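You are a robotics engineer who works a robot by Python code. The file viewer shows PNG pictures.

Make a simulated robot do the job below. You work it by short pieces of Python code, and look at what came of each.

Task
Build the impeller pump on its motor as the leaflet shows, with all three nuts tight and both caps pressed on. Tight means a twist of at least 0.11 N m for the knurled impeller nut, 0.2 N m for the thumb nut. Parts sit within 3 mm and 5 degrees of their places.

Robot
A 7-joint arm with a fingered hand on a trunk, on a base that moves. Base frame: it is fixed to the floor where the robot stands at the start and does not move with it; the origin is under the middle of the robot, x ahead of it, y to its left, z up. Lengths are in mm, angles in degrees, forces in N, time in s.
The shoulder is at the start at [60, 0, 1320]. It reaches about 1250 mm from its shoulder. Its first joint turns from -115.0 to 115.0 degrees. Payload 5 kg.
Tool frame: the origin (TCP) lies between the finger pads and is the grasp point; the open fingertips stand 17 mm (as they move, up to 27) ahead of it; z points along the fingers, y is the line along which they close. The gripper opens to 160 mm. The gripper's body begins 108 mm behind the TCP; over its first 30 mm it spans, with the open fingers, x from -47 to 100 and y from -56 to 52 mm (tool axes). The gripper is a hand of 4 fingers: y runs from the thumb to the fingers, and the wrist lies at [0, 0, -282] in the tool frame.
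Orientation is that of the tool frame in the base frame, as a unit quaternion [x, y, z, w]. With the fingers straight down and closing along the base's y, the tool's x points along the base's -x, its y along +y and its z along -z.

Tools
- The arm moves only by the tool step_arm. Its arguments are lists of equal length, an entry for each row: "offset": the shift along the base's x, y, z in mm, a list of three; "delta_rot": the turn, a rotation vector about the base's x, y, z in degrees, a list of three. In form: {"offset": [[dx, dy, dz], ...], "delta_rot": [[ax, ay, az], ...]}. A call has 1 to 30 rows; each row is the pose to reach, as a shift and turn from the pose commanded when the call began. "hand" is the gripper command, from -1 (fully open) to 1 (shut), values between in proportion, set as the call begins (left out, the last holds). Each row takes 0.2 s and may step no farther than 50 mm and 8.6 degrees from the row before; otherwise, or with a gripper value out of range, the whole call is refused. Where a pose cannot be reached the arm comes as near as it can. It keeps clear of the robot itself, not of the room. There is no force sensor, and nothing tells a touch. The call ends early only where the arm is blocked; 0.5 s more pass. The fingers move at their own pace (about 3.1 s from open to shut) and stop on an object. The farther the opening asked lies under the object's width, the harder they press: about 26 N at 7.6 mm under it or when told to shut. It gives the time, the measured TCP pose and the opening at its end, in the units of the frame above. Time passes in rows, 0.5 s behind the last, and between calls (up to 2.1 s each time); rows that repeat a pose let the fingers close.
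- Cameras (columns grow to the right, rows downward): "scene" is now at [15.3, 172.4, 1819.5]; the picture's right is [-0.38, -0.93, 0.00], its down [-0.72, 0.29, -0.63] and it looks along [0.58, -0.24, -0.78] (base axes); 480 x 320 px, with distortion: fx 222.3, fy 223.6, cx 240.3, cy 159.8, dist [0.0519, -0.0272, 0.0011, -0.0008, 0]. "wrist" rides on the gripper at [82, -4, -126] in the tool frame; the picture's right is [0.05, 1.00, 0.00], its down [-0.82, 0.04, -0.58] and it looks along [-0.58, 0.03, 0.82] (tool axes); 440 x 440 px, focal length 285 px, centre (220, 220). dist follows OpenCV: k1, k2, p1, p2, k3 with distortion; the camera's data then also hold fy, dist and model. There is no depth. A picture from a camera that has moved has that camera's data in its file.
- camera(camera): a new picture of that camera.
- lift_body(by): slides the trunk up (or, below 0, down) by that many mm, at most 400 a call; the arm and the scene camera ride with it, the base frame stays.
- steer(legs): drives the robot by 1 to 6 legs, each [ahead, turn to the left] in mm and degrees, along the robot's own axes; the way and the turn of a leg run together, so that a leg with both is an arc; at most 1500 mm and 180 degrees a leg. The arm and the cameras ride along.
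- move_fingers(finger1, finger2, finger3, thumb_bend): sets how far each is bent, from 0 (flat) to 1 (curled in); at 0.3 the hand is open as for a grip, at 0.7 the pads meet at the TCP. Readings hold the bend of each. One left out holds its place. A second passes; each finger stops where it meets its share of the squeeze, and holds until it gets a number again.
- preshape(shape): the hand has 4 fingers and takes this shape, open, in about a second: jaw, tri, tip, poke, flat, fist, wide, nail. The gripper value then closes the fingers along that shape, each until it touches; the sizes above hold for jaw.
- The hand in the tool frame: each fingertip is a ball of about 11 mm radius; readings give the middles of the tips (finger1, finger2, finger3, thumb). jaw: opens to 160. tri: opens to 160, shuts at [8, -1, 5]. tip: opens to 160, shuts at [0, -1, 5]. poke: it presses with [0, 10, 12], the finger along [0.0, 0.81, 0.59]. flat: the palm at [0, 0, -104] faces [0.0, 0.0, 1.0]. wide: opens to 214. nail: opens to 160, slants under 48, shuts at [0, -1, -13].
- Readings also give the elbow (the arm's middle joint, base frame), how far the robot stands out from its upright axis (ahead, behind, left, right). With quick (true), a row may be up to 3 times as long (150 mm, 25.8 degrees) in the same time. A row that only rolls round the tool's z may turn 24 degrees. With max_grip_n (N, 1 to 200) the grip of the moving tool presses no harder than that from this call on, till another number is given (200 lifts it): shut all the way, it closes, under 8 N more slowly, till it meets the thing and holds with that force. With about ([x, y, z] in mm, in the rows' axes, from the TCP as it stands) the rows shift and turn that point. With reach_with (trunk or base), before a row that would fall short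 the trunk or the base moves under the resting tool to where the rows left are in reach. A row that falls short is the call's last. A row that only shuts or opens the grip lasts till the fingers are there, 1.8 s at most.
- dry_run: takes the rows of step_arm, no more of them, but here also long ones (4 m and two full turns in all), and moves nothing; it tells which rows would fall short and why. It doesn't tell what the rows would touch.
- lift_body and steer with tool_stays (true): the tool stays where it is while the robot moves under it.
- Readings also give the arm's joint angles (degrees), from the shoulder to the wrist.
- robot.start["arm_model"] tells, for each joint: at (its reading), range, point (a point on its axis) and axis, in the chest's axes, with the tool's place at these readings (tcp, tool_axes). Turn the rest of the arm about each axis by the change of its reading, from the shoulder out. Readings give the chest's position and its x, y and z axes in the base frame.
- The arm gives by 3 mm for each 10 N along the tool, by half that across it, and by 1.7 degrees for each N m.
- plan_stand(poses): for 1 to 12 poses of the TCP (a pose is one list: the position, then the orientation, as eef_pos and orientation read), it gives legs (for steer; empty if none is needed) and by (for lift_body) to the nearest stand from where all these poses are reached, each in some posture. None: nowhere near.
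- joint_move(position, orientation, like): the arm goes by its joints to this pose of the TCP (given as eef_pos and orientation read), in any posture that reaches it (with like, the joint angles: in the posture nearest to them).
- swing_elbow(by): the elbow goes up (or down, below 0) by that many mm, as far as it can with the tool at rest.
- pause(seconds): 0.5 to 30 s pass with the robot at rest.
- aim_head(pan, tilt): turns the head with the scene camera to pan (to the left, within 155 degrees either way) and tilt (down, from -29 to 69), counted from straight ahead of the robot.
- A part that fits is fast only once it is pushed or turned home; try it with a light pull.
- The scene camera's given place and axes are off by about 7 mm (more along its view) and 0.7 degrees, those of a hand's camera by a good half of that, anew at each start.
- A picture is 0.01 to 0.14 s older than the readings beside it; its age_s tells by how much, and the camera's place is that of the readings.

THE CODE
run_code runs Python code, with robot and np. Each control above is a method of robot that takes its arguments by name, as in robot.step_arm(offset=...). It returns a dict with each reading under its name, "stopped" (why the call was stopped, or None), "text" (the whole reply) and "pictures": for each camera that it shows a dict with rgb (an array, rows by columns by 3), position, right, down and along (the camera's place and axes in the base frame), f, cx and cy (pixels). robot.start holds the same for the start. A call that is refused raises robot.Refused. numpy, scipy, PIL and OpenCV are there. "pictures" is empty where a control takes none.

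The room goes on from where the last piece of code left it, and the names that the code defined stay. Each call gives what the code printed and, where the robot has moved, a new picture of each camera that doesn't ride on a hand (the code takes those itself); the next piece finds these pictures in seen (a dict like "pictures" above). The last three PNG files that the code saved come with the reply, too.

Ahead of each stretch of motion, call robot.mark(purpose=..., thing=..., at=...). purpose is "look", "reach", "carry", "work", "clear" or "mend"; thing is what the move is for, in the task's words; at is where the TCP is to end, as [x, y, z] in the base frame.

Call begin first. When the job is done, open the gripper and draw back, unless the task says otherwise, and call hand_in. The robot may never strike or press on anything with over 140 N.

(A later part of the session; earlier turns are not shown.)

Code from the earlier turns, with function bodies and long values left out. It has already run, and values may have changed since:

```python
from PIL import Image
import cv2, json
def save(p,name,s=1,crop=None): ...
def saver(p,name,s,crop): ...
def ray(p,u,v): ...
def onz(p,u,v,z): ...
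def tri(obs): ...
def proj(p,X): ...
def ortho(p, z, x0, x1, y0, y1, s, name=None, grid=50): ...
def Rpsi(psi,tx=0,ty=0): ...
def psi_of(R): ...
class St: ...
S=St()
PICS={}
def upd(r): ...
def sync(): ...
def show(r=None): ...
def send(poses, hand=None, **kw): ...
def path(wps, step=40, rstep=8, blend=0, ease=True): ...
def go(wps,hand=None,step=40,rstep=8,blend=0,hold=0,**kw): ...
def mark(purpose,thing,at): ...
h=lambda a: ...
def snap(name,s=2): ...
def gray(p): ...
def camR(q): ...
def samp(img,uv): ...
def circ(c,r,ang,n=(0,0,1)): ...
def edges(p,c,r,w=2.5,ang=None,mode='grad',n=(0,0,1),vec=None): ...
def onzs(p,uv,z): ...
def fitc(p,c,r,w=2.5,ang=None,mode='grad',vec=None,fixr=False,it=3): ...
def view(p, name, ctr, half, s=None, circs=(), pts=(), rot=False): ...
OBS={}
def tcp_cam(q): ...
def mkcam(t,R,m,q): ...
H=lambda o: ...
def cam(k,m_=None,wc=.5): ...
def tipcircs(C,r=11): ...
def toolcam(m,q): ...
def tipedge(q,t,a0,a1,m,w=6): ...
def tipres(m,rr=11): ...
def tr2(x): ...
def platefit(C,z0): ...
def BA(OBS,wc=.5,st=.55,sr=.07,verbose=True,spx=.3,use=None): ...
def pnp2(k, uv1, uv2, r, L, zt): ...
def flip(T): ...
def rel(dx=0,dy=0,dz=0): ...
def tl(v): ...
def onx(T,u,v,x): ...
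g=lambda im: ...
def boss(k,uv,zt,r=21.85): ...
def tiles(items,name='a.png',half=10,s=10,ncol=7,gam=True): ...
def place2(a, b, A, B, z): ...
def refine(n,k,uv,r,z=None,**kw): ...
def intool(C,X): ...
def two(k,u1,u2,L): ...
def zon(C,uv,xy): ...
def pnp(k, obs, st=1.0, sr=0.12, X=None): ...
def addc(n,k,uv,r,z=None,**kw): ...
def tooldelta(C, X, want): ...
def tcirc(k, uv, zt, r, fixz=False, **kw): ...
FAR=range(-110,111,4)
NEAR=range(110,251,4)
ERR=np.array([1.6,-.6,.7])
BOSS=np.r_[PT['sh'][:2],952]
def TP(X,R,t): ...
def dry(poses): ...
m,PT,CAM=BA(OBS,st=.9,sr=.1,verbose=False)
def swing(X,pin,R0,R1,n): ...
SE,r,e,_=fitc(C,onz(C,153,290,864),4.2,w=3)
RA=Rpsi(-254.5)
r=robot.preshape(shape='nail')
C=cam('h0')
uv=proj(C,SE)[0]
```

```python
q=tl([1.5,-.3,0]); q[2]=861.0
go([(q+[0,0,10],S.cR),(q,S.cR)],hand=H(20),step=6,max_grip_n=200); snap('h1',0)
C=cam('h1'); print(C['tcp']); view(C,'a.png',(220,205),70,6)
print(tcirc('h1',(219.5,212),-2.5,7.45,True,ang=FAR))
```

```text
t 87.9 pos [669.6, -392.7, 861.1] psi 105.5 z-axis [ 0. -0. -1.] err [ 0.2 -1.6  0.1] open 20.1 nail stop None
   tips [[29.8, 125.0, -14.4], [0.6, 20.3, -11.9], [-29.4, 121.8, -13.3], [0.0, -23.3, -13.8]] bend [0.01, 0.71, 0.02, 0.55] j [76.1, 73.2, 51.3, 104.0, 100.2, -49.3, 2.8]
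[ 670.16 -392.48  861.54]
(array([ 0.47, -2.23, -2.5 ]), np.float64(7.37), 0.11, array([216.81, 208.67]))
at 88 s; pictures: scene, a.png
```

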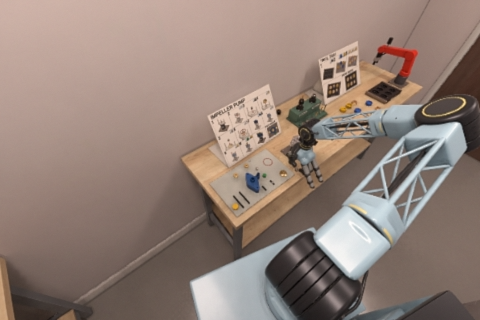

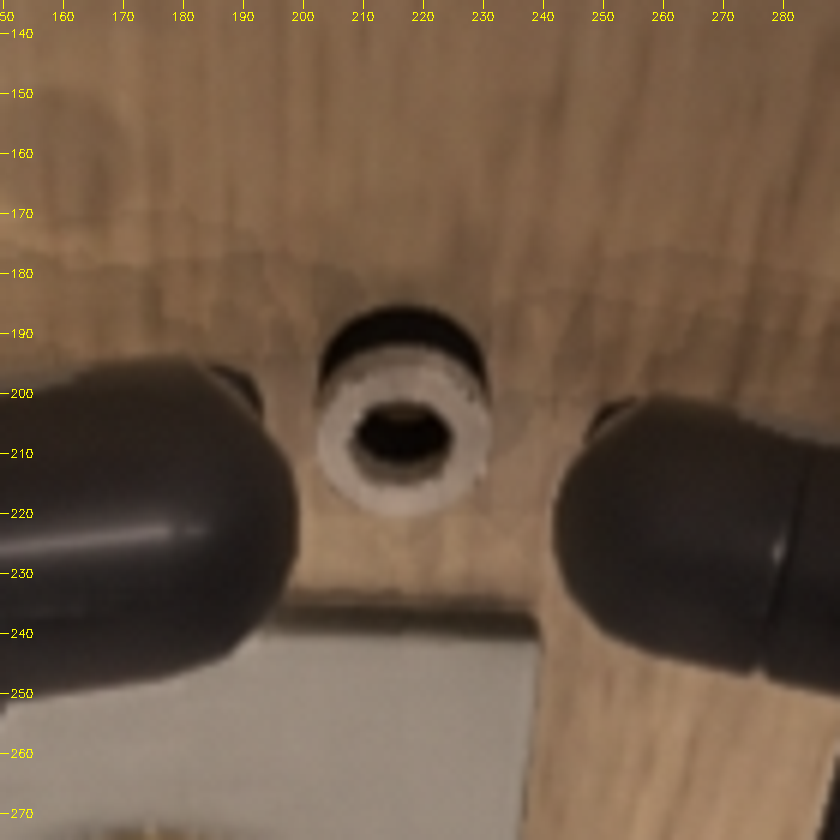

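```python
q=tl([-.4,-1.7,2.2]); send([(q,S.cR)]); send([(q,S.cR)],hand=1,max_grip_n=10); show(); snap('h2',0)
mark('carry','seal',rel(dz=16))
go([(rel(dz=16),S.cR)],step=5); snap('h3',0)
```

```text
t 90.0 pos [673.2, -391.3, 860.1] psi 105.5 z-axis [ 0. -0. -1.] err [ 2.3 -1.1  1.3] open 5.9 nail stop None
   tips [[30.6, 114.0, -6.0], [-0.6, 13.2, -10.7], [-30.6, 111.0, -3.1], [0.2, -16.9, -14.5]] bend [0.11, 0.73, 0.12, 0.59] j [75.8, 73.5, 51.2, 103.8, 100.0, -49.2, 3.0]
t 91.3 pos [671.2, -391.0, 875.5] psi 105.5 z-axis [ 0. -0. -1.] err [ 0.3 -0.8  0.7] open 5.7 nail stop None
   tips [[29.5, 99.4, 3.0], [-0.6, 13.2, -10.7], [-30.4, 107.1, -2.1], [-0.3, -16.5, -13.3]] bend [0.23, 0.73, 0.15, 0.59] j [76.2, 72.1, 52.1, 104.5, 101.2, -49.8, 2.6]
at 91 s; pictures: scene
```

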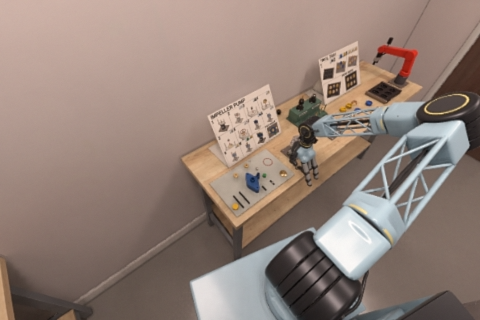

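```python
snap('h4',0)
Image.fromarray(np.hstack([(view(cam(k),None,(220,208),38,6)) for k in('h2','h3','h4')])).save('a.png')
```

```text
at 91 s; pictures: a.png
```

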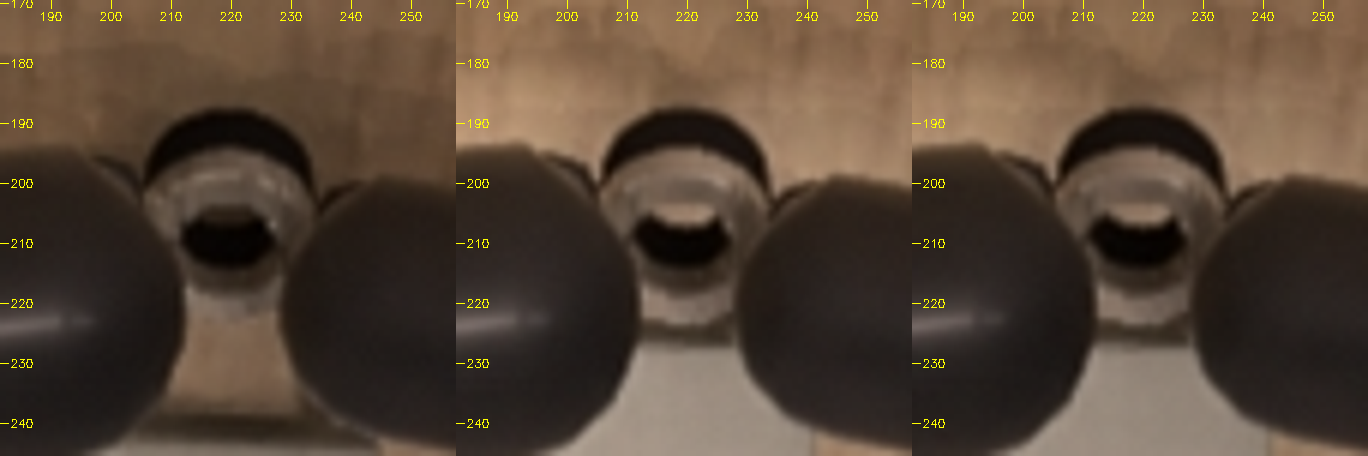

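```python
sb=tcirc('h4',(219.5,199.5),8,7.55,True,ang=NEAR,fixr=True); print(sb, tcirc('h4',(219.5,211),-2.5,7.55,True,ang=range(-25,26,3),fixr=True))
P=PT['sh']-S.cR.apply([sb[0][0],sb[0][1],0]); P[2]=996.5
mark('carry','seal',P)
go([((678,-400,975),S.cR),((715,-425,1013),S.cR),(P-ERR+[-6,-2,16],S.cR),(P-ERR,S.cR)],step=24,blend=16)
```

```text
(array([-0.44, -0.75,  8.  ]), 7.55, 0.03, array([219.6 , 199.61])) (array([-1.43, -0.54, -2.5 ]), 7.55, 0.07, array([219.9 , 211.88]))
t 94.0 pos [793.5, -454.4, 997.0] psi 105.5 z-axis [ 0.  0. -1.] err [ 1.9 -0.8  1.2] open 5.6 nail stop None
   tips [[29.5, 99.4, 3.0], [-0.3, 13.0, -12.6], [-30.4, 107.1, -2.1], [-0.3, -16.5, -13.3]] bend [0.23, 0.73, 0.15, 0.59] j [69.9, 70.7, 59.9, 83.8, 115.1, -64.2, -12.7]
at 94 s; pictures: scene
```

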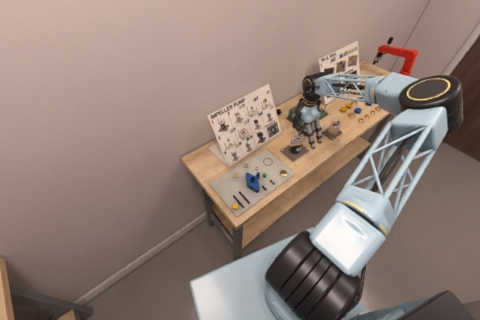

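```python
snap('h5',0); C=cam('h5'); print(C['tcp'])
view(C,'a.png',(220,190),150,4,pts=[proj(C,PT[n]) for n in('sL','sR','sh','bs','bs2','bs3','matb','matc','green','imp','oring')],circs=[(BOSS,21.85)])
```

```text
[ 793.17 -454.51  996.82]
at 94 s; pictures: a.png
```

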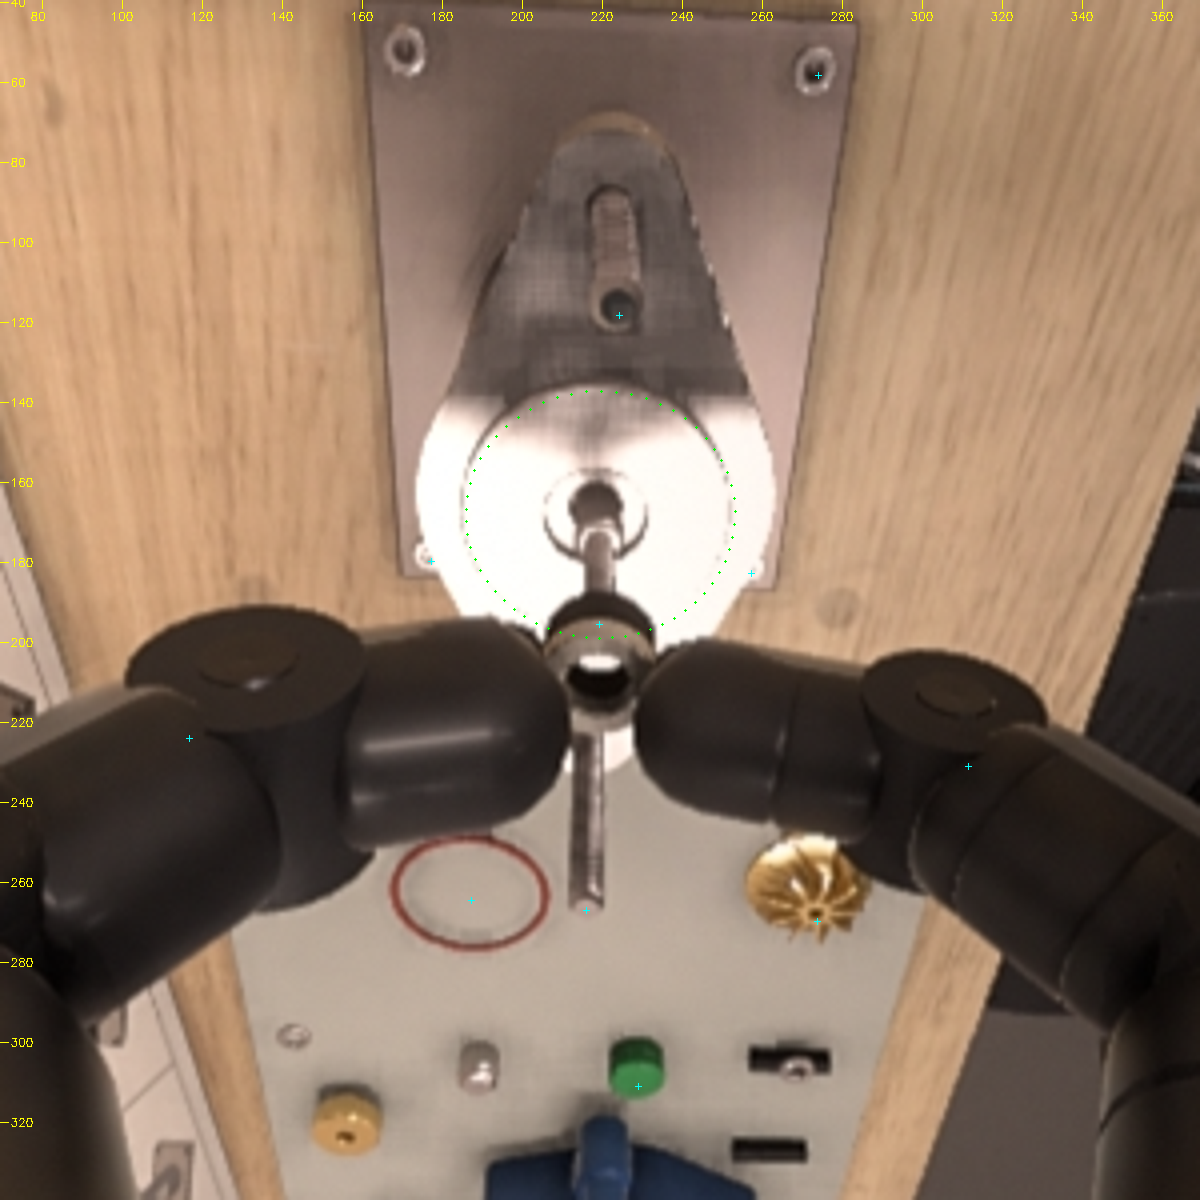

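```python
addc('oring','h5',(187,263),24,mode='ridge',vec=(0,-1,-1))
pk=dict(sR=(223.7,115.7),sL=(216,266),bs3=(273.3,57.7),imp=(273.4,267.9),green=(228.6,308.3),tnutA=(155.8,323.7),washB=(142.7,298.3))
tiles([(n,'h5',uv) for n,uv in pk.items()],half=10,s=10)
for n,uv in pk.items(): OBS[n]['h5']=np.array(uv)
m,PT,CAM=BA(OBS,st=.9,sr=.1,verbose=False); C=CAM['h5']
print(C['tcp'],{n:proj(C,PT[n])[0]-OBS[n]['h5'] for n in pk}); print(PT['sL'],PT['sR'],PT['sh'],(PT['sL']+PT['sR'])/2)
print(intool(C,PT['sh']),intool(C,(PT['sL']+PT['sR'])/2),tcirc('h5',(219.5,199.5),8,7.55,True,ang=NEAR,fixr=True))
```

```text
oring h5 [187.04 263.14] 24.1 0.01
cost 103.8 mount [-0.99 -0.48  1.47 -0.19  0.04  0.01 -0.26] sd [0.44 0.36 1.26 0.07 0.07 0.08 0.39]
[ 792.89 -454.19  998.11] {'sR': array([-0.01,  0.04]), 'sL': array([-0.03, -0.07]), 'bs3': array([ 0.12, -0.09]), 'imp': array([-0.03,  0.11]), 'green': array([0.01, 0.19]), 'tnutA': array([-0.03, -0.25]), 'washB': array([0.06, 0.51])}
[ 780.88 -408.91  994.45] [ 806.31 -497.49  994.59] [ 793.95 -453.66  984.52] [ 793.59 -453.2   994.52]
[-0.18 -1.15 13.6 ] [-0.75 -0.94  3.59] (array([-0.64, -0.73,  8.  ]), 7.55, 0.06, array([219.54, 199.67]))
at 94 s; pictures: a.png
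```

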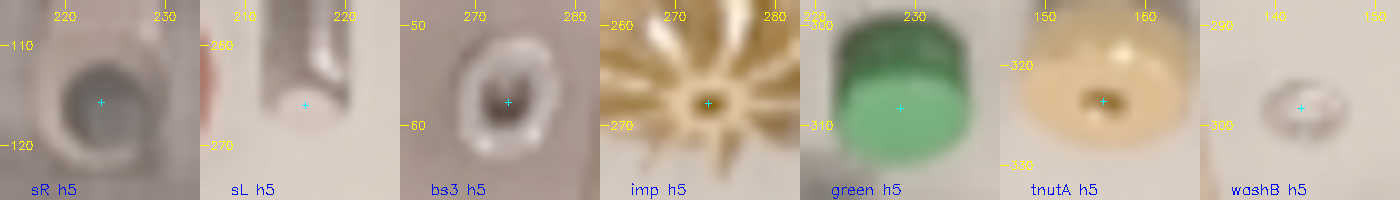

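```python
q=tl([.1,-.25,0]); Z0=CAM['h5']['tcp'][2]-S.cp[2]
go([([q[0],q[1],985-Z0],S.cR),([q[0],q[1],972-Z0],S.cR)],step=4.5); snap('h6',0)
view(cam('h6'),'a.png',(220,205),70,6)
```

```text
t 95.8 pos [793.5, -453.9, 971.0] psi 105.5 z-axis [ 0.  0. -1.] err [ 1.6 -0.2  1.3] open 5.6 nail stop None
   tips [[30.8, 96.7, 4.3], [0.0, 12.9, -10.8], [-30.4, 107.1, -2.1], [-0.3, -16.5, -13.3]] bend [0.26, 0.73, 0.15, 0.59] j [69.7, 73.0, 59.3, 83.4, 112.9, -63.0, -11.9]
at 96 s; pictures: scene, a.png
```

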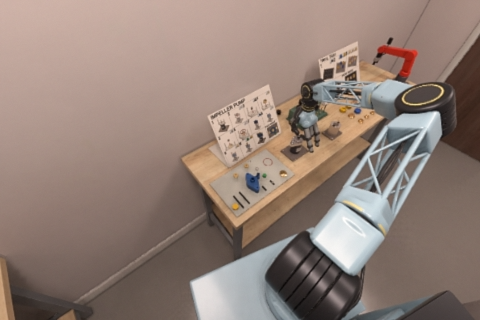

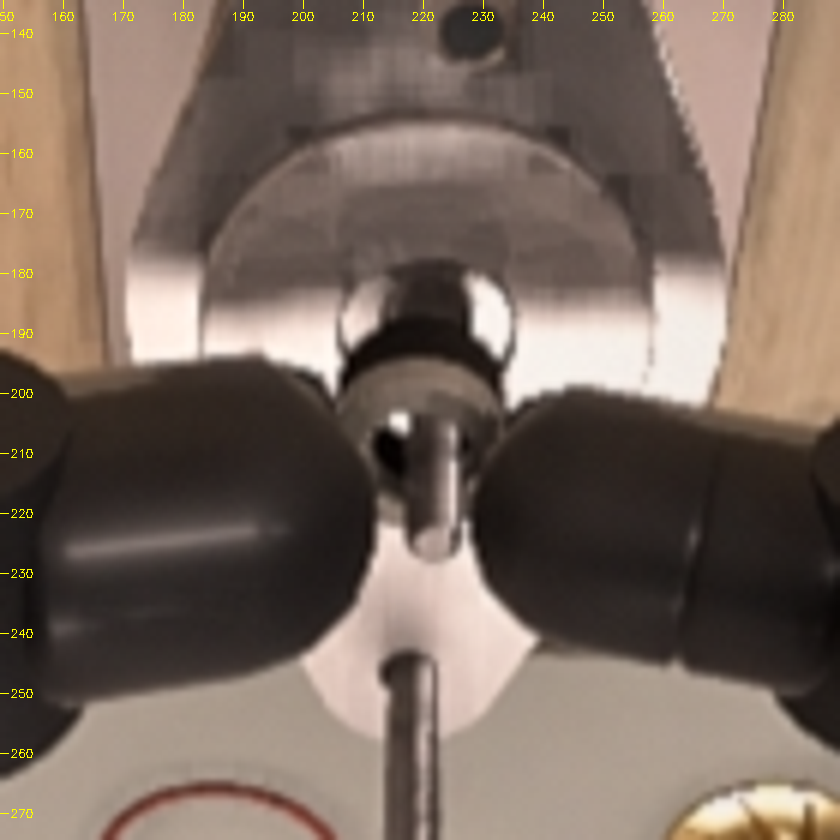

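```python
C=pnp('h6',dict(sR=(227.7,139.3),sh=(221.7,225)))
print(tcirc('h6',(220.7,189),19,21.85,True,ang=NEAR), intool(C,PT['sh']))
def onaxis(k,uv,zt):
    return onz(toolcam(m,PICS[k]),*uv,zt)
print(onaxis('h6',(221.7,225),C['tcp'][2]-984.5))
q=tl([0,.95,0])
go([([q[0],q[1],968.5],S.cR),([q[0],q[1],956],S.cR)],step=3); snap('h7',0)
view(cam('h7'),'a.png',(220,205),70,6); print(cam('h7')['tcp'])
```

```text
pnp h6 tcp [ 794.25 -454.2   969.53] d [ 0.86  0.32 -1.34 -0.02 -0.01 -0.03] res [[0.2, 0.2], [-0.4, -0.3]]
(array([-1.98,  0.01, 19.  ]), np.float64(22.72), 0.13, array([220.68, 191.76])) [ -0.6    0.12 -14.99]
[ -0.76   0.3  -14.97]
t 97.2 pos [792.8, -454.4, 958.2] psi 105.5 z-axis [ 0. -0. -1.] err [ 1.8 -0.5  2.2] open 5.8 nail stop None
   tips [[30.8, 96.7, 4.3], [0.0, 12.9, -10.8], [-30.4, 107.1, -2.1], [-0.1, -16.5, -14.0]] bend [0.26, 0.73, 0.15, 0.59] j [69.5, 73.7, 58.7, 83.5, 112.2, -62.1, -11.6]
[ 792.15 -453.96  957.63]
at 97 s; pictures: scene, a.png
```

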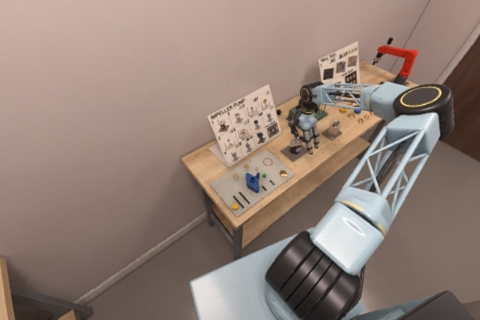

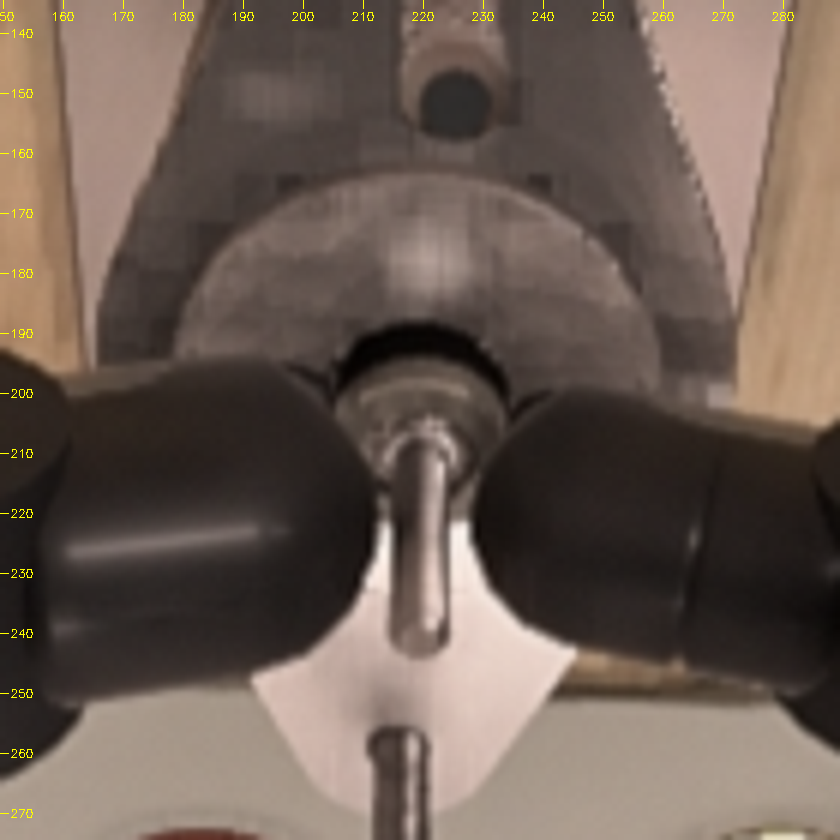

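```python
mark('work','seal',rel(dz=-1))
go([(rel(dz=-2.5),S.cR)]); snap('h8',0)
Image.fromarray(np.hstack([(view(cam(k),None,(220,200),55,6)) for k in('h7','h8')])).save('a.png')
```

```text
t 97.7 pos [793.0, -454.6, 956.9] psi 105.5 z-axis [ 0. -0. -1.] err [ 2.  -0.7  3.4] open 6.0 nail stop None
   tips [[30.8, 96.7, 4.3], [0.4, 13.8, -10.6], [-30.4, 107.1, -2.1], [-0.1, -16.5, -14.0]] bend [0.26, 0.73, 0.15, 0.59] j [69.5, 73.8, 58.6, 83.4, 112.2, -62.1, -11.7]
at 98 s; pictures: scene, a.png
```

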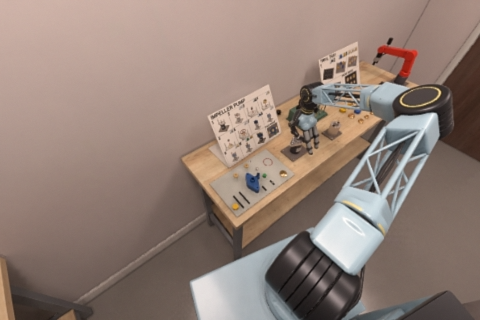

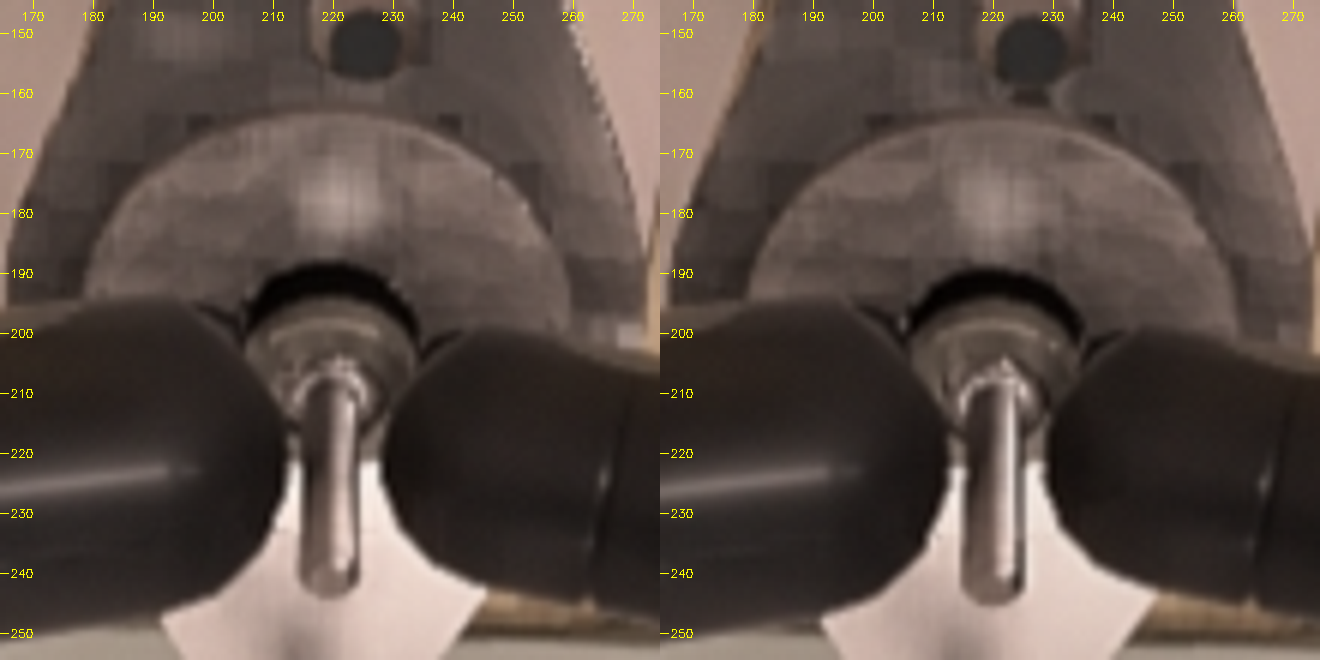

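```python
mark('clear','seal',rel(dz=55))
send([(rel(dz=2),S.cR)],hand=H(24),max_grip_n=200)
go([(rel(dz=48),S.cR)],hand=H(46),step=20); snap('i0',0)
P=np.r_[PT['imp'][:2],895]; mark('reach','impeller',P)
go([((740,-395,1005),S.cR),((682,-322,940),S.cR),(P-ERR,S.cR)],step=35,blend=25)
view(cam('i0'),'a.png',(220,180),80,6)
```

```text
t 99.7 pos [792.7, -454.6, 1004.1] psi 105.4 z-axis [ 0. -0. -1.] err [ 1.7 -0.7  0.6] open 46.6 nail stop None
   tips [[30.4, 124.2, -15.0], [-0.4, 33.4, -11.0], [-29.8, 121.8, -12.0], [-0.1, -35.8, -13.6]] bend [0.02, 0.63, 0.03, 0.46] j [70.3, 70.7, 60.7, 84.1, 114.6, -64.6, -12.4]
t 101.8 pos [674.4, -310.7, 895.4] psi 105.5 z-axis [ 0. -0. -1.] err [ 0.6 -0.3  1.1] open 46.8 nail stop None
   tips [[30.4, 124.2, -15.0], [-0.4, 33.4, -11.0], [-29.8, 121.8, -12.0], [-0.1, -35.8, -13.6]] bend [0.02, 0.63, 0.03, 0.46] j [72.5, 69.0, 52.7, 111.9, 99.1, -48.7, 13.4]
at 102 s; pictures: scene, a.png
```

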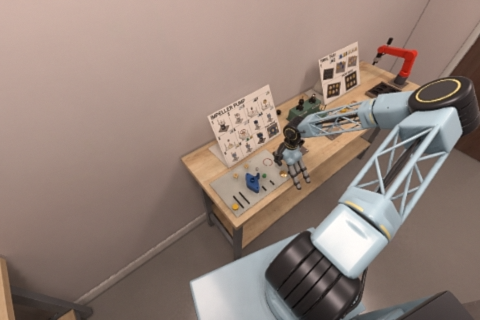

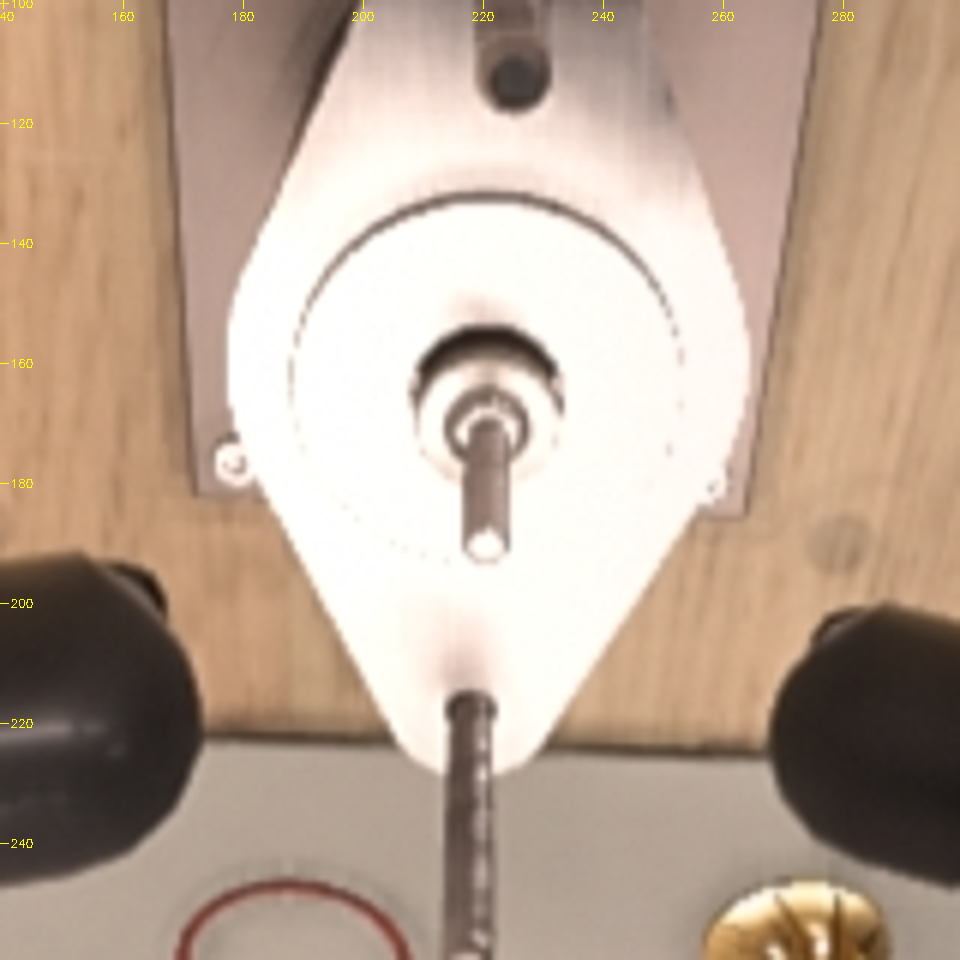

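```python
snap('i1',0); C=cam('i1'); print(C['tcp']); view(C,'a.png',(220,180),80,6,circs=[(np.r_[PT['imp'][:2],858],20.5),(PT['imp'],4.7)])
uv=proj(C,np.r_[PT['imp'][:2],858])[0]; print(tcirc('i1',uv,C['tcp'][2]-858,20.5,True,ang=range(80,281,4)),tcirc('i1',proj(C,PT['imp'])[0],C['tcp'][2]-871.6,2.8,True))
```

```text
[ 674.44 -311.51  895.55]
(array([-1.38, -0.81, 37.55]), np.float64(20.41), 0.07, array([219.31, 176.18])) (array([-0.79, -0.94, 23.95]), np.float64(2.58), 0.06, array([219.16, 185.75]))
at 102 s; pictures: a.png
```

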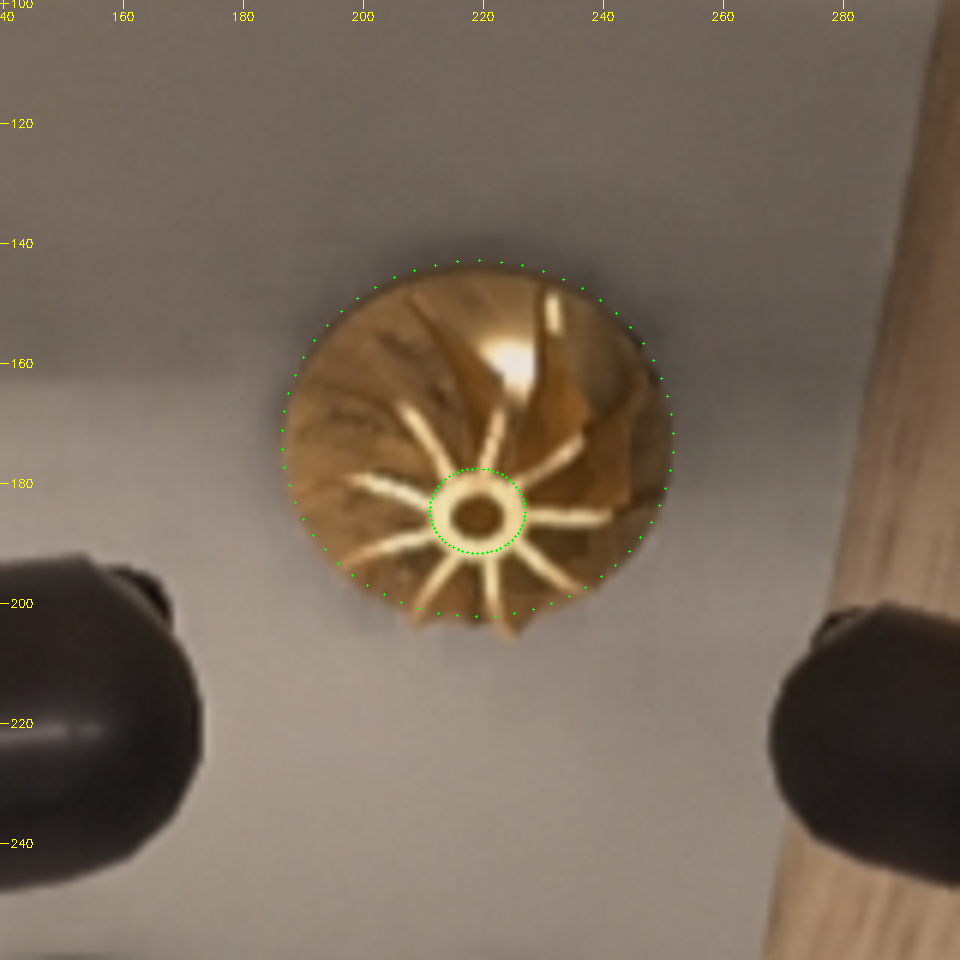

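```python
q=tl([-1.0,-.3,0]); q[2]=855.3
go([(q+[0,0,10],S.cR),(q,S.cR)],hand=H(42),step=10); snap('i2',0)
send([(q,S.cR)],hand=1,max_grip_n=10); show(); snap('i3',0)
mark('carry','impeller',rel(dz=18))
go([(rel(dz=18),S.cR)],step=6); snap('i4',0)
Image.fromarray(np.hstack([(view(cam(k),None,(220,205),58,4)) for k in('i2','i3','i4')])).save('a.png')
```

```text
t 103.2 pos [674.6, -309.5, 855.2] psi 105.5 z-axis [ 0. -0. -1.] err [ 0.8 -0.1 -0.1] open 41.1 nail stop None
   tips [[30.8, 124.2, -13.8], [0.1, 31.1, -11.7], [-29.9, 125.4, -15.3], [0.5, -33.7, -14.0]] bend [0.01, 0.64, 0.02, 0.5] j [70.7, 72.0, 49.7, 110.4, 95.9, -46.7, 15.2]
t 104.5 pos [674.6, -310.5, 856.6] psi 105.5 z-axis [ 0.  0. -1.] err [ 0.8 -1.1  1.3] open 30.8 nail stop None
   tips [[30.1, 113.0, -5.3], [-0.3, 25.9, -12.2], [-29.5, 112.8, -6.2], [0.3, -30.7, -14.9]] bend [0.11, 0.68, 0.12, 0.51] j [70.8, 71.9, 49.8, 110.4, 96.0, -46.7, 15.2]
t 105.8 pos [675.8, -309.6, 874.6] psi 105.5 z-axis [ 0.  0. -1.] err [ 2.  -0.2  1.3] open 29.5 nail stop None
   tips [[29.8, 99.8, 3.1], [-0.3, 25.9, -12.2], [-30.2, 96.7, 4.2], [-0.5, -28.9, -12.8]] bend [0.22, 0.68, 0.26, 0.52] j [71.6, 70.5, 51.4, 111.3, 97.5, -47.9, 14.4]
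at 106 s; pictures: scene, a.png
```

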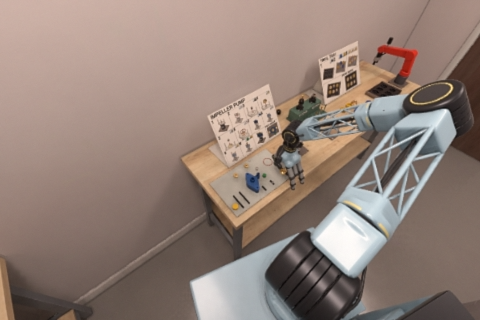

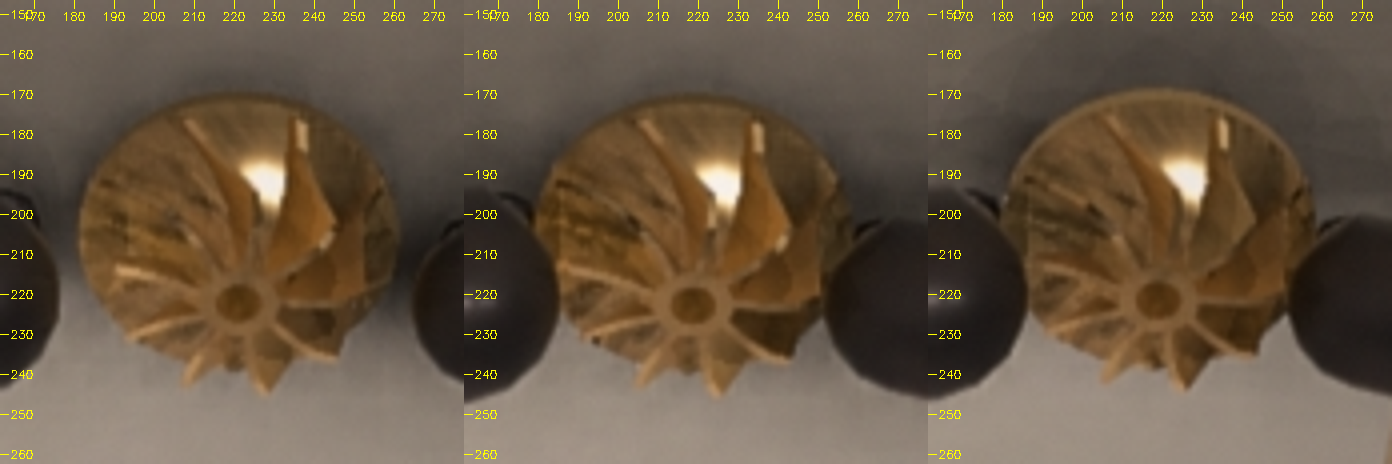

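```python
go([(rel(2,-4,14),S.cR)],step=2.5); snap('i5',0)
for k in('i2','i3','i4','i5'): print(k,tcirc(k,(219,222),-14.5,2.6,True),tcirc(k,(219,205),1,20.5,True,ang=range(120,241,4),fixr=True))
Image.fromarray(np.hstack([g(view(cam(k),None,(220,205),58,6)) for k in('i4','i5')])).save('a.png')
```

```text
t 107.6 pos [677.1, -313.9, 889.0] psi 105.4 z-axis [ 0. -0. -1.] err [ 1.3 -0.5  1.7] open 29.5 nail stop None
   tips [[29.8, 99.8, 3.1], [-0.3, 25.9, -12.2], [-30.2, 96.7, 4.2], [-0.5, -28.9, -12.8]] bend [0.22, 0.68, 0.26, 0.52] j [72.2, 69.5, 52.3, 111.1, 99.0, -48.5, 13.0]
i2 (array([  0.39,  -0.01, -14.5 ]), np.float64(2.74), 0.05, array([221.18, 222.46])) (array([-0.98, -0.16,  1.  ]), 20.5, 0.09, array([220.6 , 207.22]))
i3 (array([ -0.02,  -1.12, -14.5 ]), np.float64(2.73), 0.05, array([218.83, 223.04])) (array([-0.  , -1.15,  1.  ]), 20.5, 0.09, array([218.81, 205.58]))
i4 (array([  0.76,  -1.04, -14.5 ]), np.float64(2.73), 0.05, array([219.09, 221.74])) (array([ 0.49, -1.03,  1.  ]), 20.5, 0.05, array([219.1 , 204.79]))
i5 (array([  0.8 ,  -1.02, -14.5 ]), np.float64(2.71), 0.05, array([219.14, 221.68])) (array([-0.87, -0.94,  1.  ]), 20.5, 0.05, array([219.13, 206.98]))
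at 108 s; pictures: scene, a.png
```

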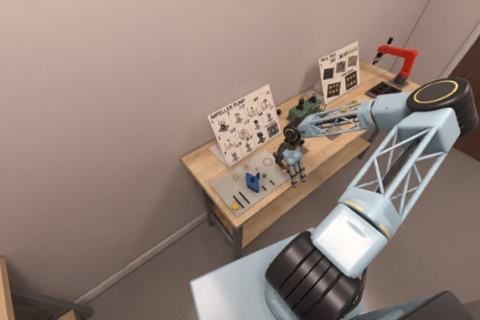

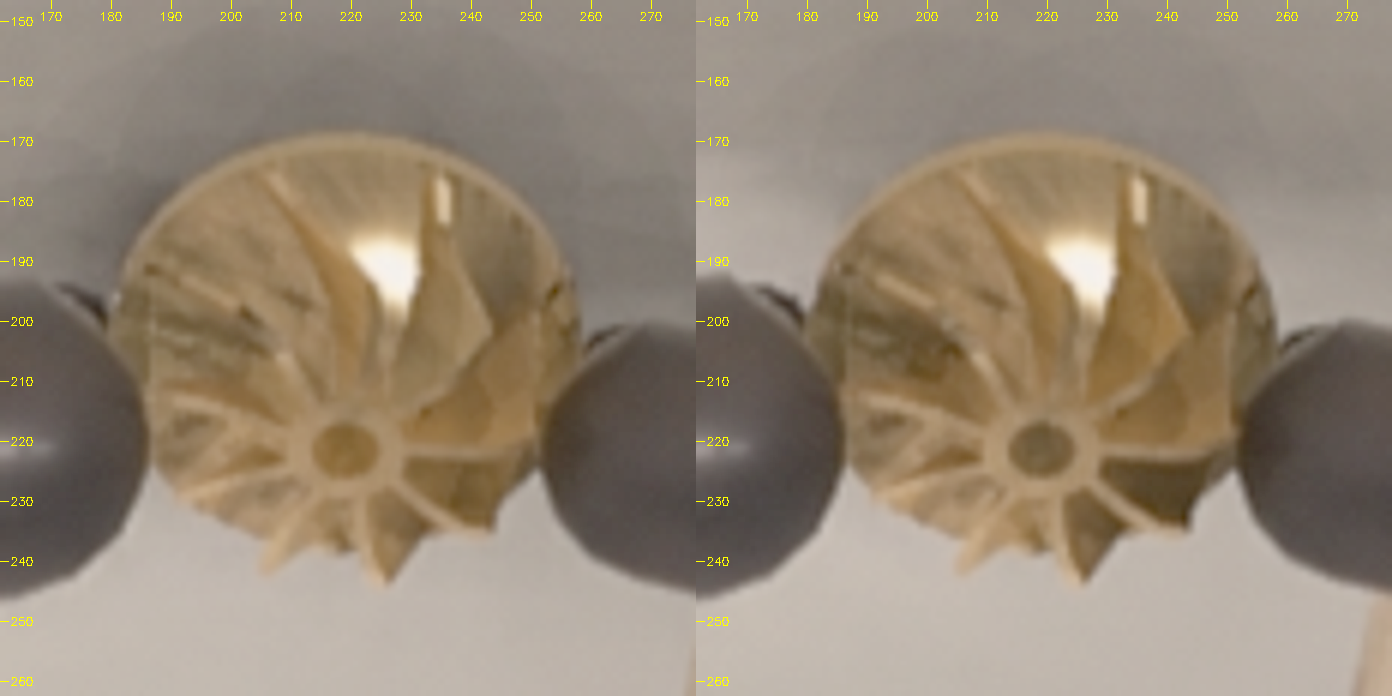

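```python
SH=np.array([793.7,-453.4,984.5])
P=SH-S.cR.apply([.3,-1.03,0]); P[2]=989
mark('carry','impeller',P)
go([((690,-345,975),S.cR),((735,-420,1010),S.cR),(P-ERR+[-5,-2,18],S.cR),(P-ERR,S.cR)],step=24,blend=16)
```

```text
t 110.6 pos [793.0, -453.4, 987.9] psi 105.5 z-axis [ 0. -0. -1.] err [ 2.  -0.6 -0.4] open 29.4 nail stop None
   tips [[29.8, 99.8, 3.1], [-0.3, 25.9, -12.2], [-30.2, 96.7, 4.2], [-0.5, -28.9, -12.8]] bend [0.22, 0.68, 0.26, 0.52] j [69.8, 71.3, 59.4, 83.8, 114.6, -63.6, -12.5]
at 111 s; pictures: scene
```

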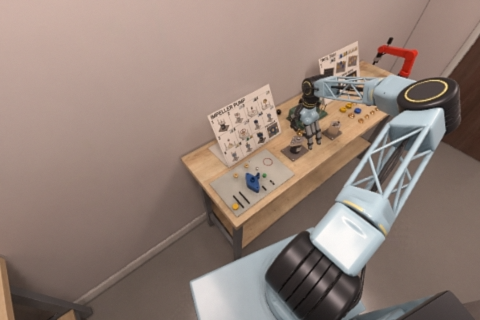

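```python
def track(ref,uv,k,guess,half=7,sr=7):
    # sub-pixel template match of a mark from view ref into view k
    A=cv2.getRectSubPix(gray(PICS[ref]),(2*half+1,2*half+1),(float(uv[0]),float(uv[1])))
    B=cv2.getRectSubPix(gray(PICS[k]),(2*(half+sr)+1,2*(half+sr)+1),(float(guess[0]),float(guess[1])))
    A=cv2.resize(A,None,fx=5,fy=5,interpolation=cv2.INTER_CUBIC);B=cv2.resize(B,None,fx=5,fy=5,interpolation=cv2.INTER_CUBIC)
    Rr=cv2.matchTemplate(B,A,cv2.TM_CCOEFF_NORMED); _,v,_,l=cv2.minMaxLoc(Rr)
    return np.array(guess)+np.array(l)/5-sr,v
def locate(k,ref,names,show_=True):
    C=cam(k); ob={}
    for n in names:
        u,v=track(ref,OBS[n][ref],k,proj(C,PT[n])[0]); 
        if v>.7: ob[n]=u
        else: print('weak',n,v)
    if show_: tiles([(n,k,u) for n,u in ob.items()],'t.png',half=10,s=10)
    LAST.clear(); LAST.update(ob); return pnp(k,ob)
LAST={}
snap('i6',0); C=locate('i6','h5',['sR','sL','bs3','green','tnutA'])
print(intool(C,SH),tcirc('i6',(219,222),-14,2.6,True))
view(C,'a.png',(220,190),130,4,pts=[proj(C,SH)])
```

```text
pnp i6 tcp [ 793.57 -454.37  988.19] d [ 0.42 -0.78  0.68  0.05 -0.03  0.01] res [[0.1, 0.1], [-0.1, -0.1], [-0.1, -0.3], [-0.1, 0.2], [0.1, 0.1]]
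[-0.9  -0.38  3.69] (array([  0.76,  -0.93, -14.  ]), np.float64(2.61), 0.05, array([219.31, 221.14]))
at 111 s; pictures: t.png, a.png
```

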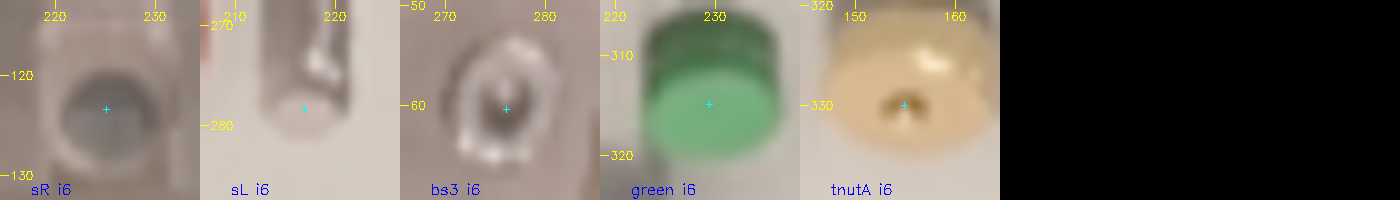

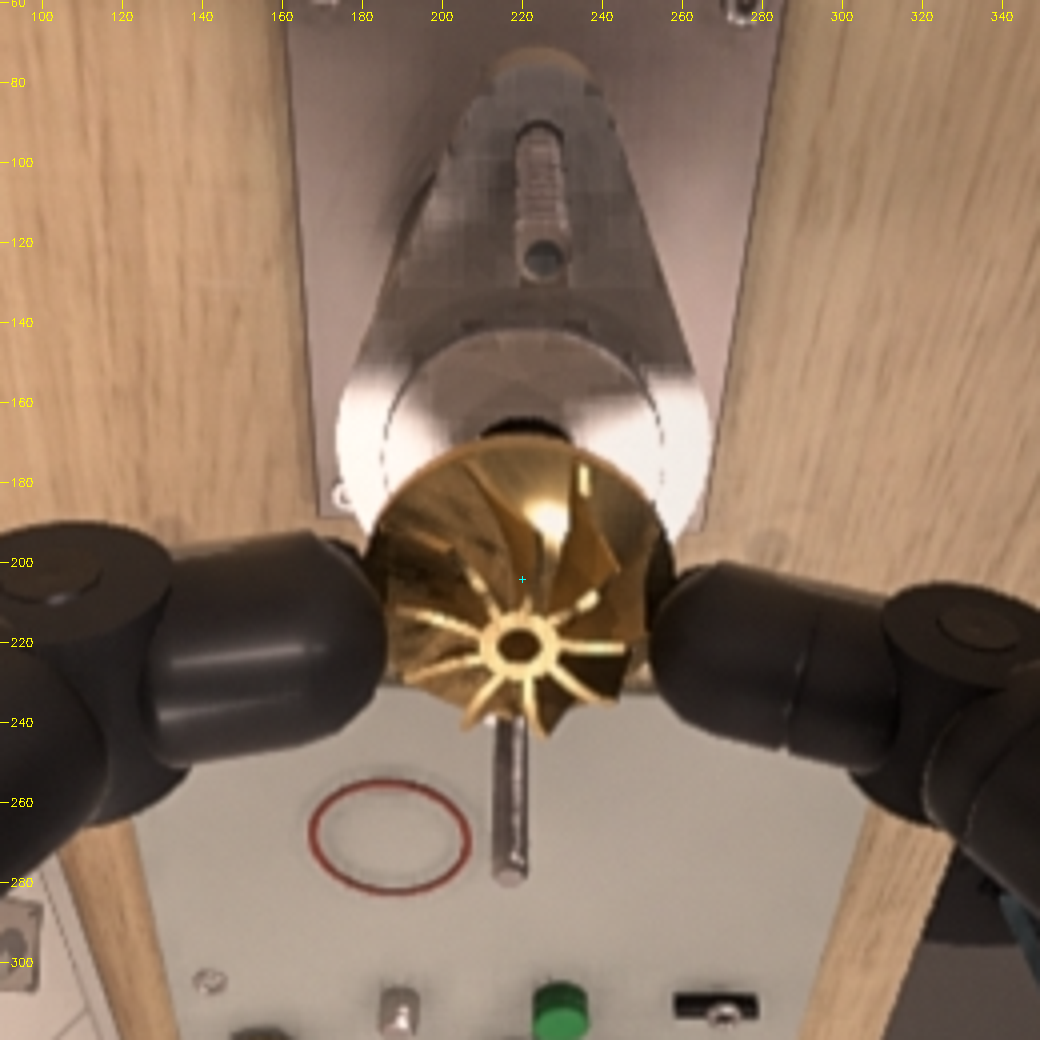

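```python
print(tcirc('i6',(219,205),1.8,20.5,True,ang=range(120,241,4),fixr=True))
q=tl([-1.0,.6,1.0]); send([(q,S.cR)]); show()
snap('i7',0); C=locate('i7','h5',['sR','sL','bs3','green','tnutA'],False); print(intool(C,SH),tcirc('i7',(219,222),-13.6,2.6,True))
```

```text
(array([ 0.11, -0.92,  1.8 ]), 20.5, 0.22, array([219.26, 204.59]))
t 111.1 pos [792.9, -454.4, 987.5] psi 105.5 z-axis [ 0. -0. -1.] err [ 2.7 -2.4  0.2] open 29.4 nail stop None
   tips [[29.8, 99.8, 3.1], [-0.3, 25.9, -12.2], [-30.2, 96.7, 4.2], [-0.5, -28.9, -12.8]] bend [0.22, 0.68, 0.26, 0.52] j [69.8, 71.2, 59.4, 84.1, 114.5, -63.4, -12.2]
pnp i7 tcp [ 793.32 -454.02  987.78] d [ 0.42 -0.29  0.39 -0.02 -0.07  0.01] res [[0.1, 0.1], [-0.1, 0.0], [-0.2, -0.3], [-0.1, 0.1], [0.1, 0.0]]
[-0.5  -0.53  3.28] (array([  0.48,  -0.93, -13.6 ]), np.float64(2.63), 0.05, array([219.29, 221.12]))
at 111 s; pictures: scene
```

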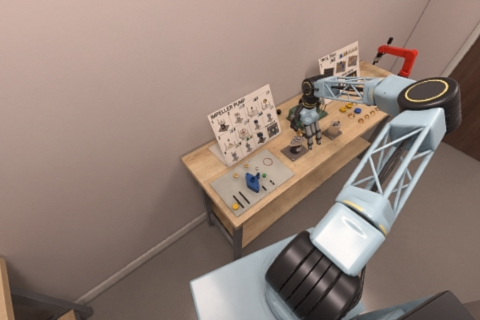

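```python
snap('i7',0); C=locate('i7','h5',['sR','sL','bs3','green','tnutA'],False); print(intool(C,SH),tcirc('i7',(219,222),-13.6,2.6,True))
```

```text
pnp i7 tcp [ 793.32 -454.02  987.78] d [ 0.42 -0.29  0.39 -0.02 -0.07  0.01] res [[0.1, 0.1], [-0.1, 0.0], [-0.2, -0.3], [-0.1, 0.1], [0.1, 0.0]]
[-0.5  -0.53  3.28] (array([  0.48,  -0.92, -13.6 ]), np.float64(2.63), 0.05, array([219.3 , 221.13]))
at 111 s; pictures: none, as the robot has not moved
```

```python
go([(rel(dz=-5),S.cR)],step=1.7)
snap('i8',0); C=locate('i8','h5',['sR','sL','bs3','green','tnutA'],False); print(intool(C,SH),tcirc('i8',(219,222),-13.6,2.6,True))
Image.fromarray(np.hstack([g(view(cam(k),None,(220,205),58,6)) for k in('i7','i8')])).save('a.png')
```

```text
t 112.1 pos [791.8, -452.6, 982.2] psi 105.5 z-axis [ 0.  0. -1.] err [ 1.6 -0.6 -0.1] open 29.6 nail stop None
   tips [[29.8, 99.8, 3.1], [-0.3, 25.9, -12.2], [-30.2, 96.7, 4.2], [-0.5, -28.9, -12.8]] bend [0.22, 0.68, 0.26, 0.52] j [69.8, 71.4, 59.2, 84.2, 114.2, -63.0, -12.1]
pnp i8 tcp [ 792.34 -453.31  983.73] d [ 0.15 -0.25  1.12 -0.05  0.    0.  ] res [[0.2, 0.0], [-0.3, 0.1], [-0.1, -0.2], [-0.0, 0.2], [0.2, -0.2]]
[ 0.45 -1.29 -0.76] (array([ -0.3 ,  -1.37, -13.6 ]), np.float64(2.98), 0.16, array([218.3, 222.4]))
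at 112 s; pictures: scene, a.png
```

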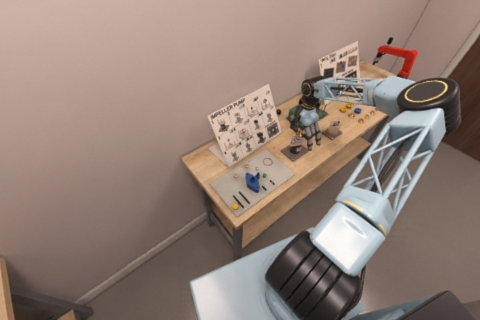

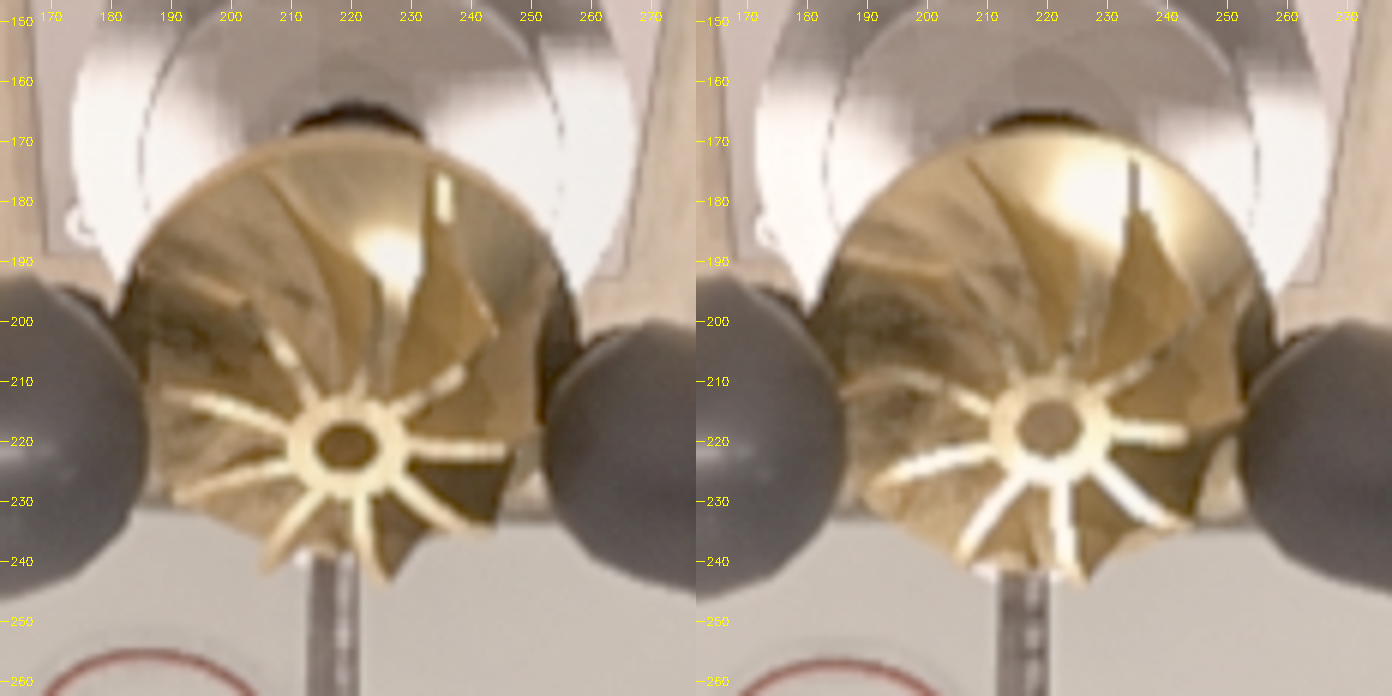

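```python
q=tl([.3,-.3,5]); go([(q,S.cR)],step=1.7)
snap('i9',0); C=locate('i9','h5',['sR','sL','bs3','green','tnutA'],False); print(intool(C,SH))
Image.fromarray(np.hstack([g(view(cam(k),None,(220,205),58,6)) for k in('i8','i9')])).save('a.png')
```

```text
t 113.1 pos [790.5, -453.0, 977.9] psi 105.5 z-axis [ 0.  0. -1.] err [-0.1 -0.8  0.6] open 29.6 nail stop None
   tips [[29.8, 99.8, 3.1], [-0.3, 25.9, -12.2], [-30.2, 96.7, 4.2], [-0.5, -28.9, -12.8]] bend [0.22, 0.68, 0.26, 0.52] j [69.7, 71.7, 58.9, 84.1, 114.0, -62.8, -12.0]
pnp i9 tcp [ 792.59 -452.97  978.36] d [ 1.75 -1.03  0.69 -0.07 -0.03 -0.  ] res [[0.3, 0.0], [-0.4, 0.1], [-0.2, -0.3], [-0.0, 0.3], [0.2, -0.3]]
[ 0.72 -0.98 -6.14]
at 113 s; pictures: scene, a.png
```

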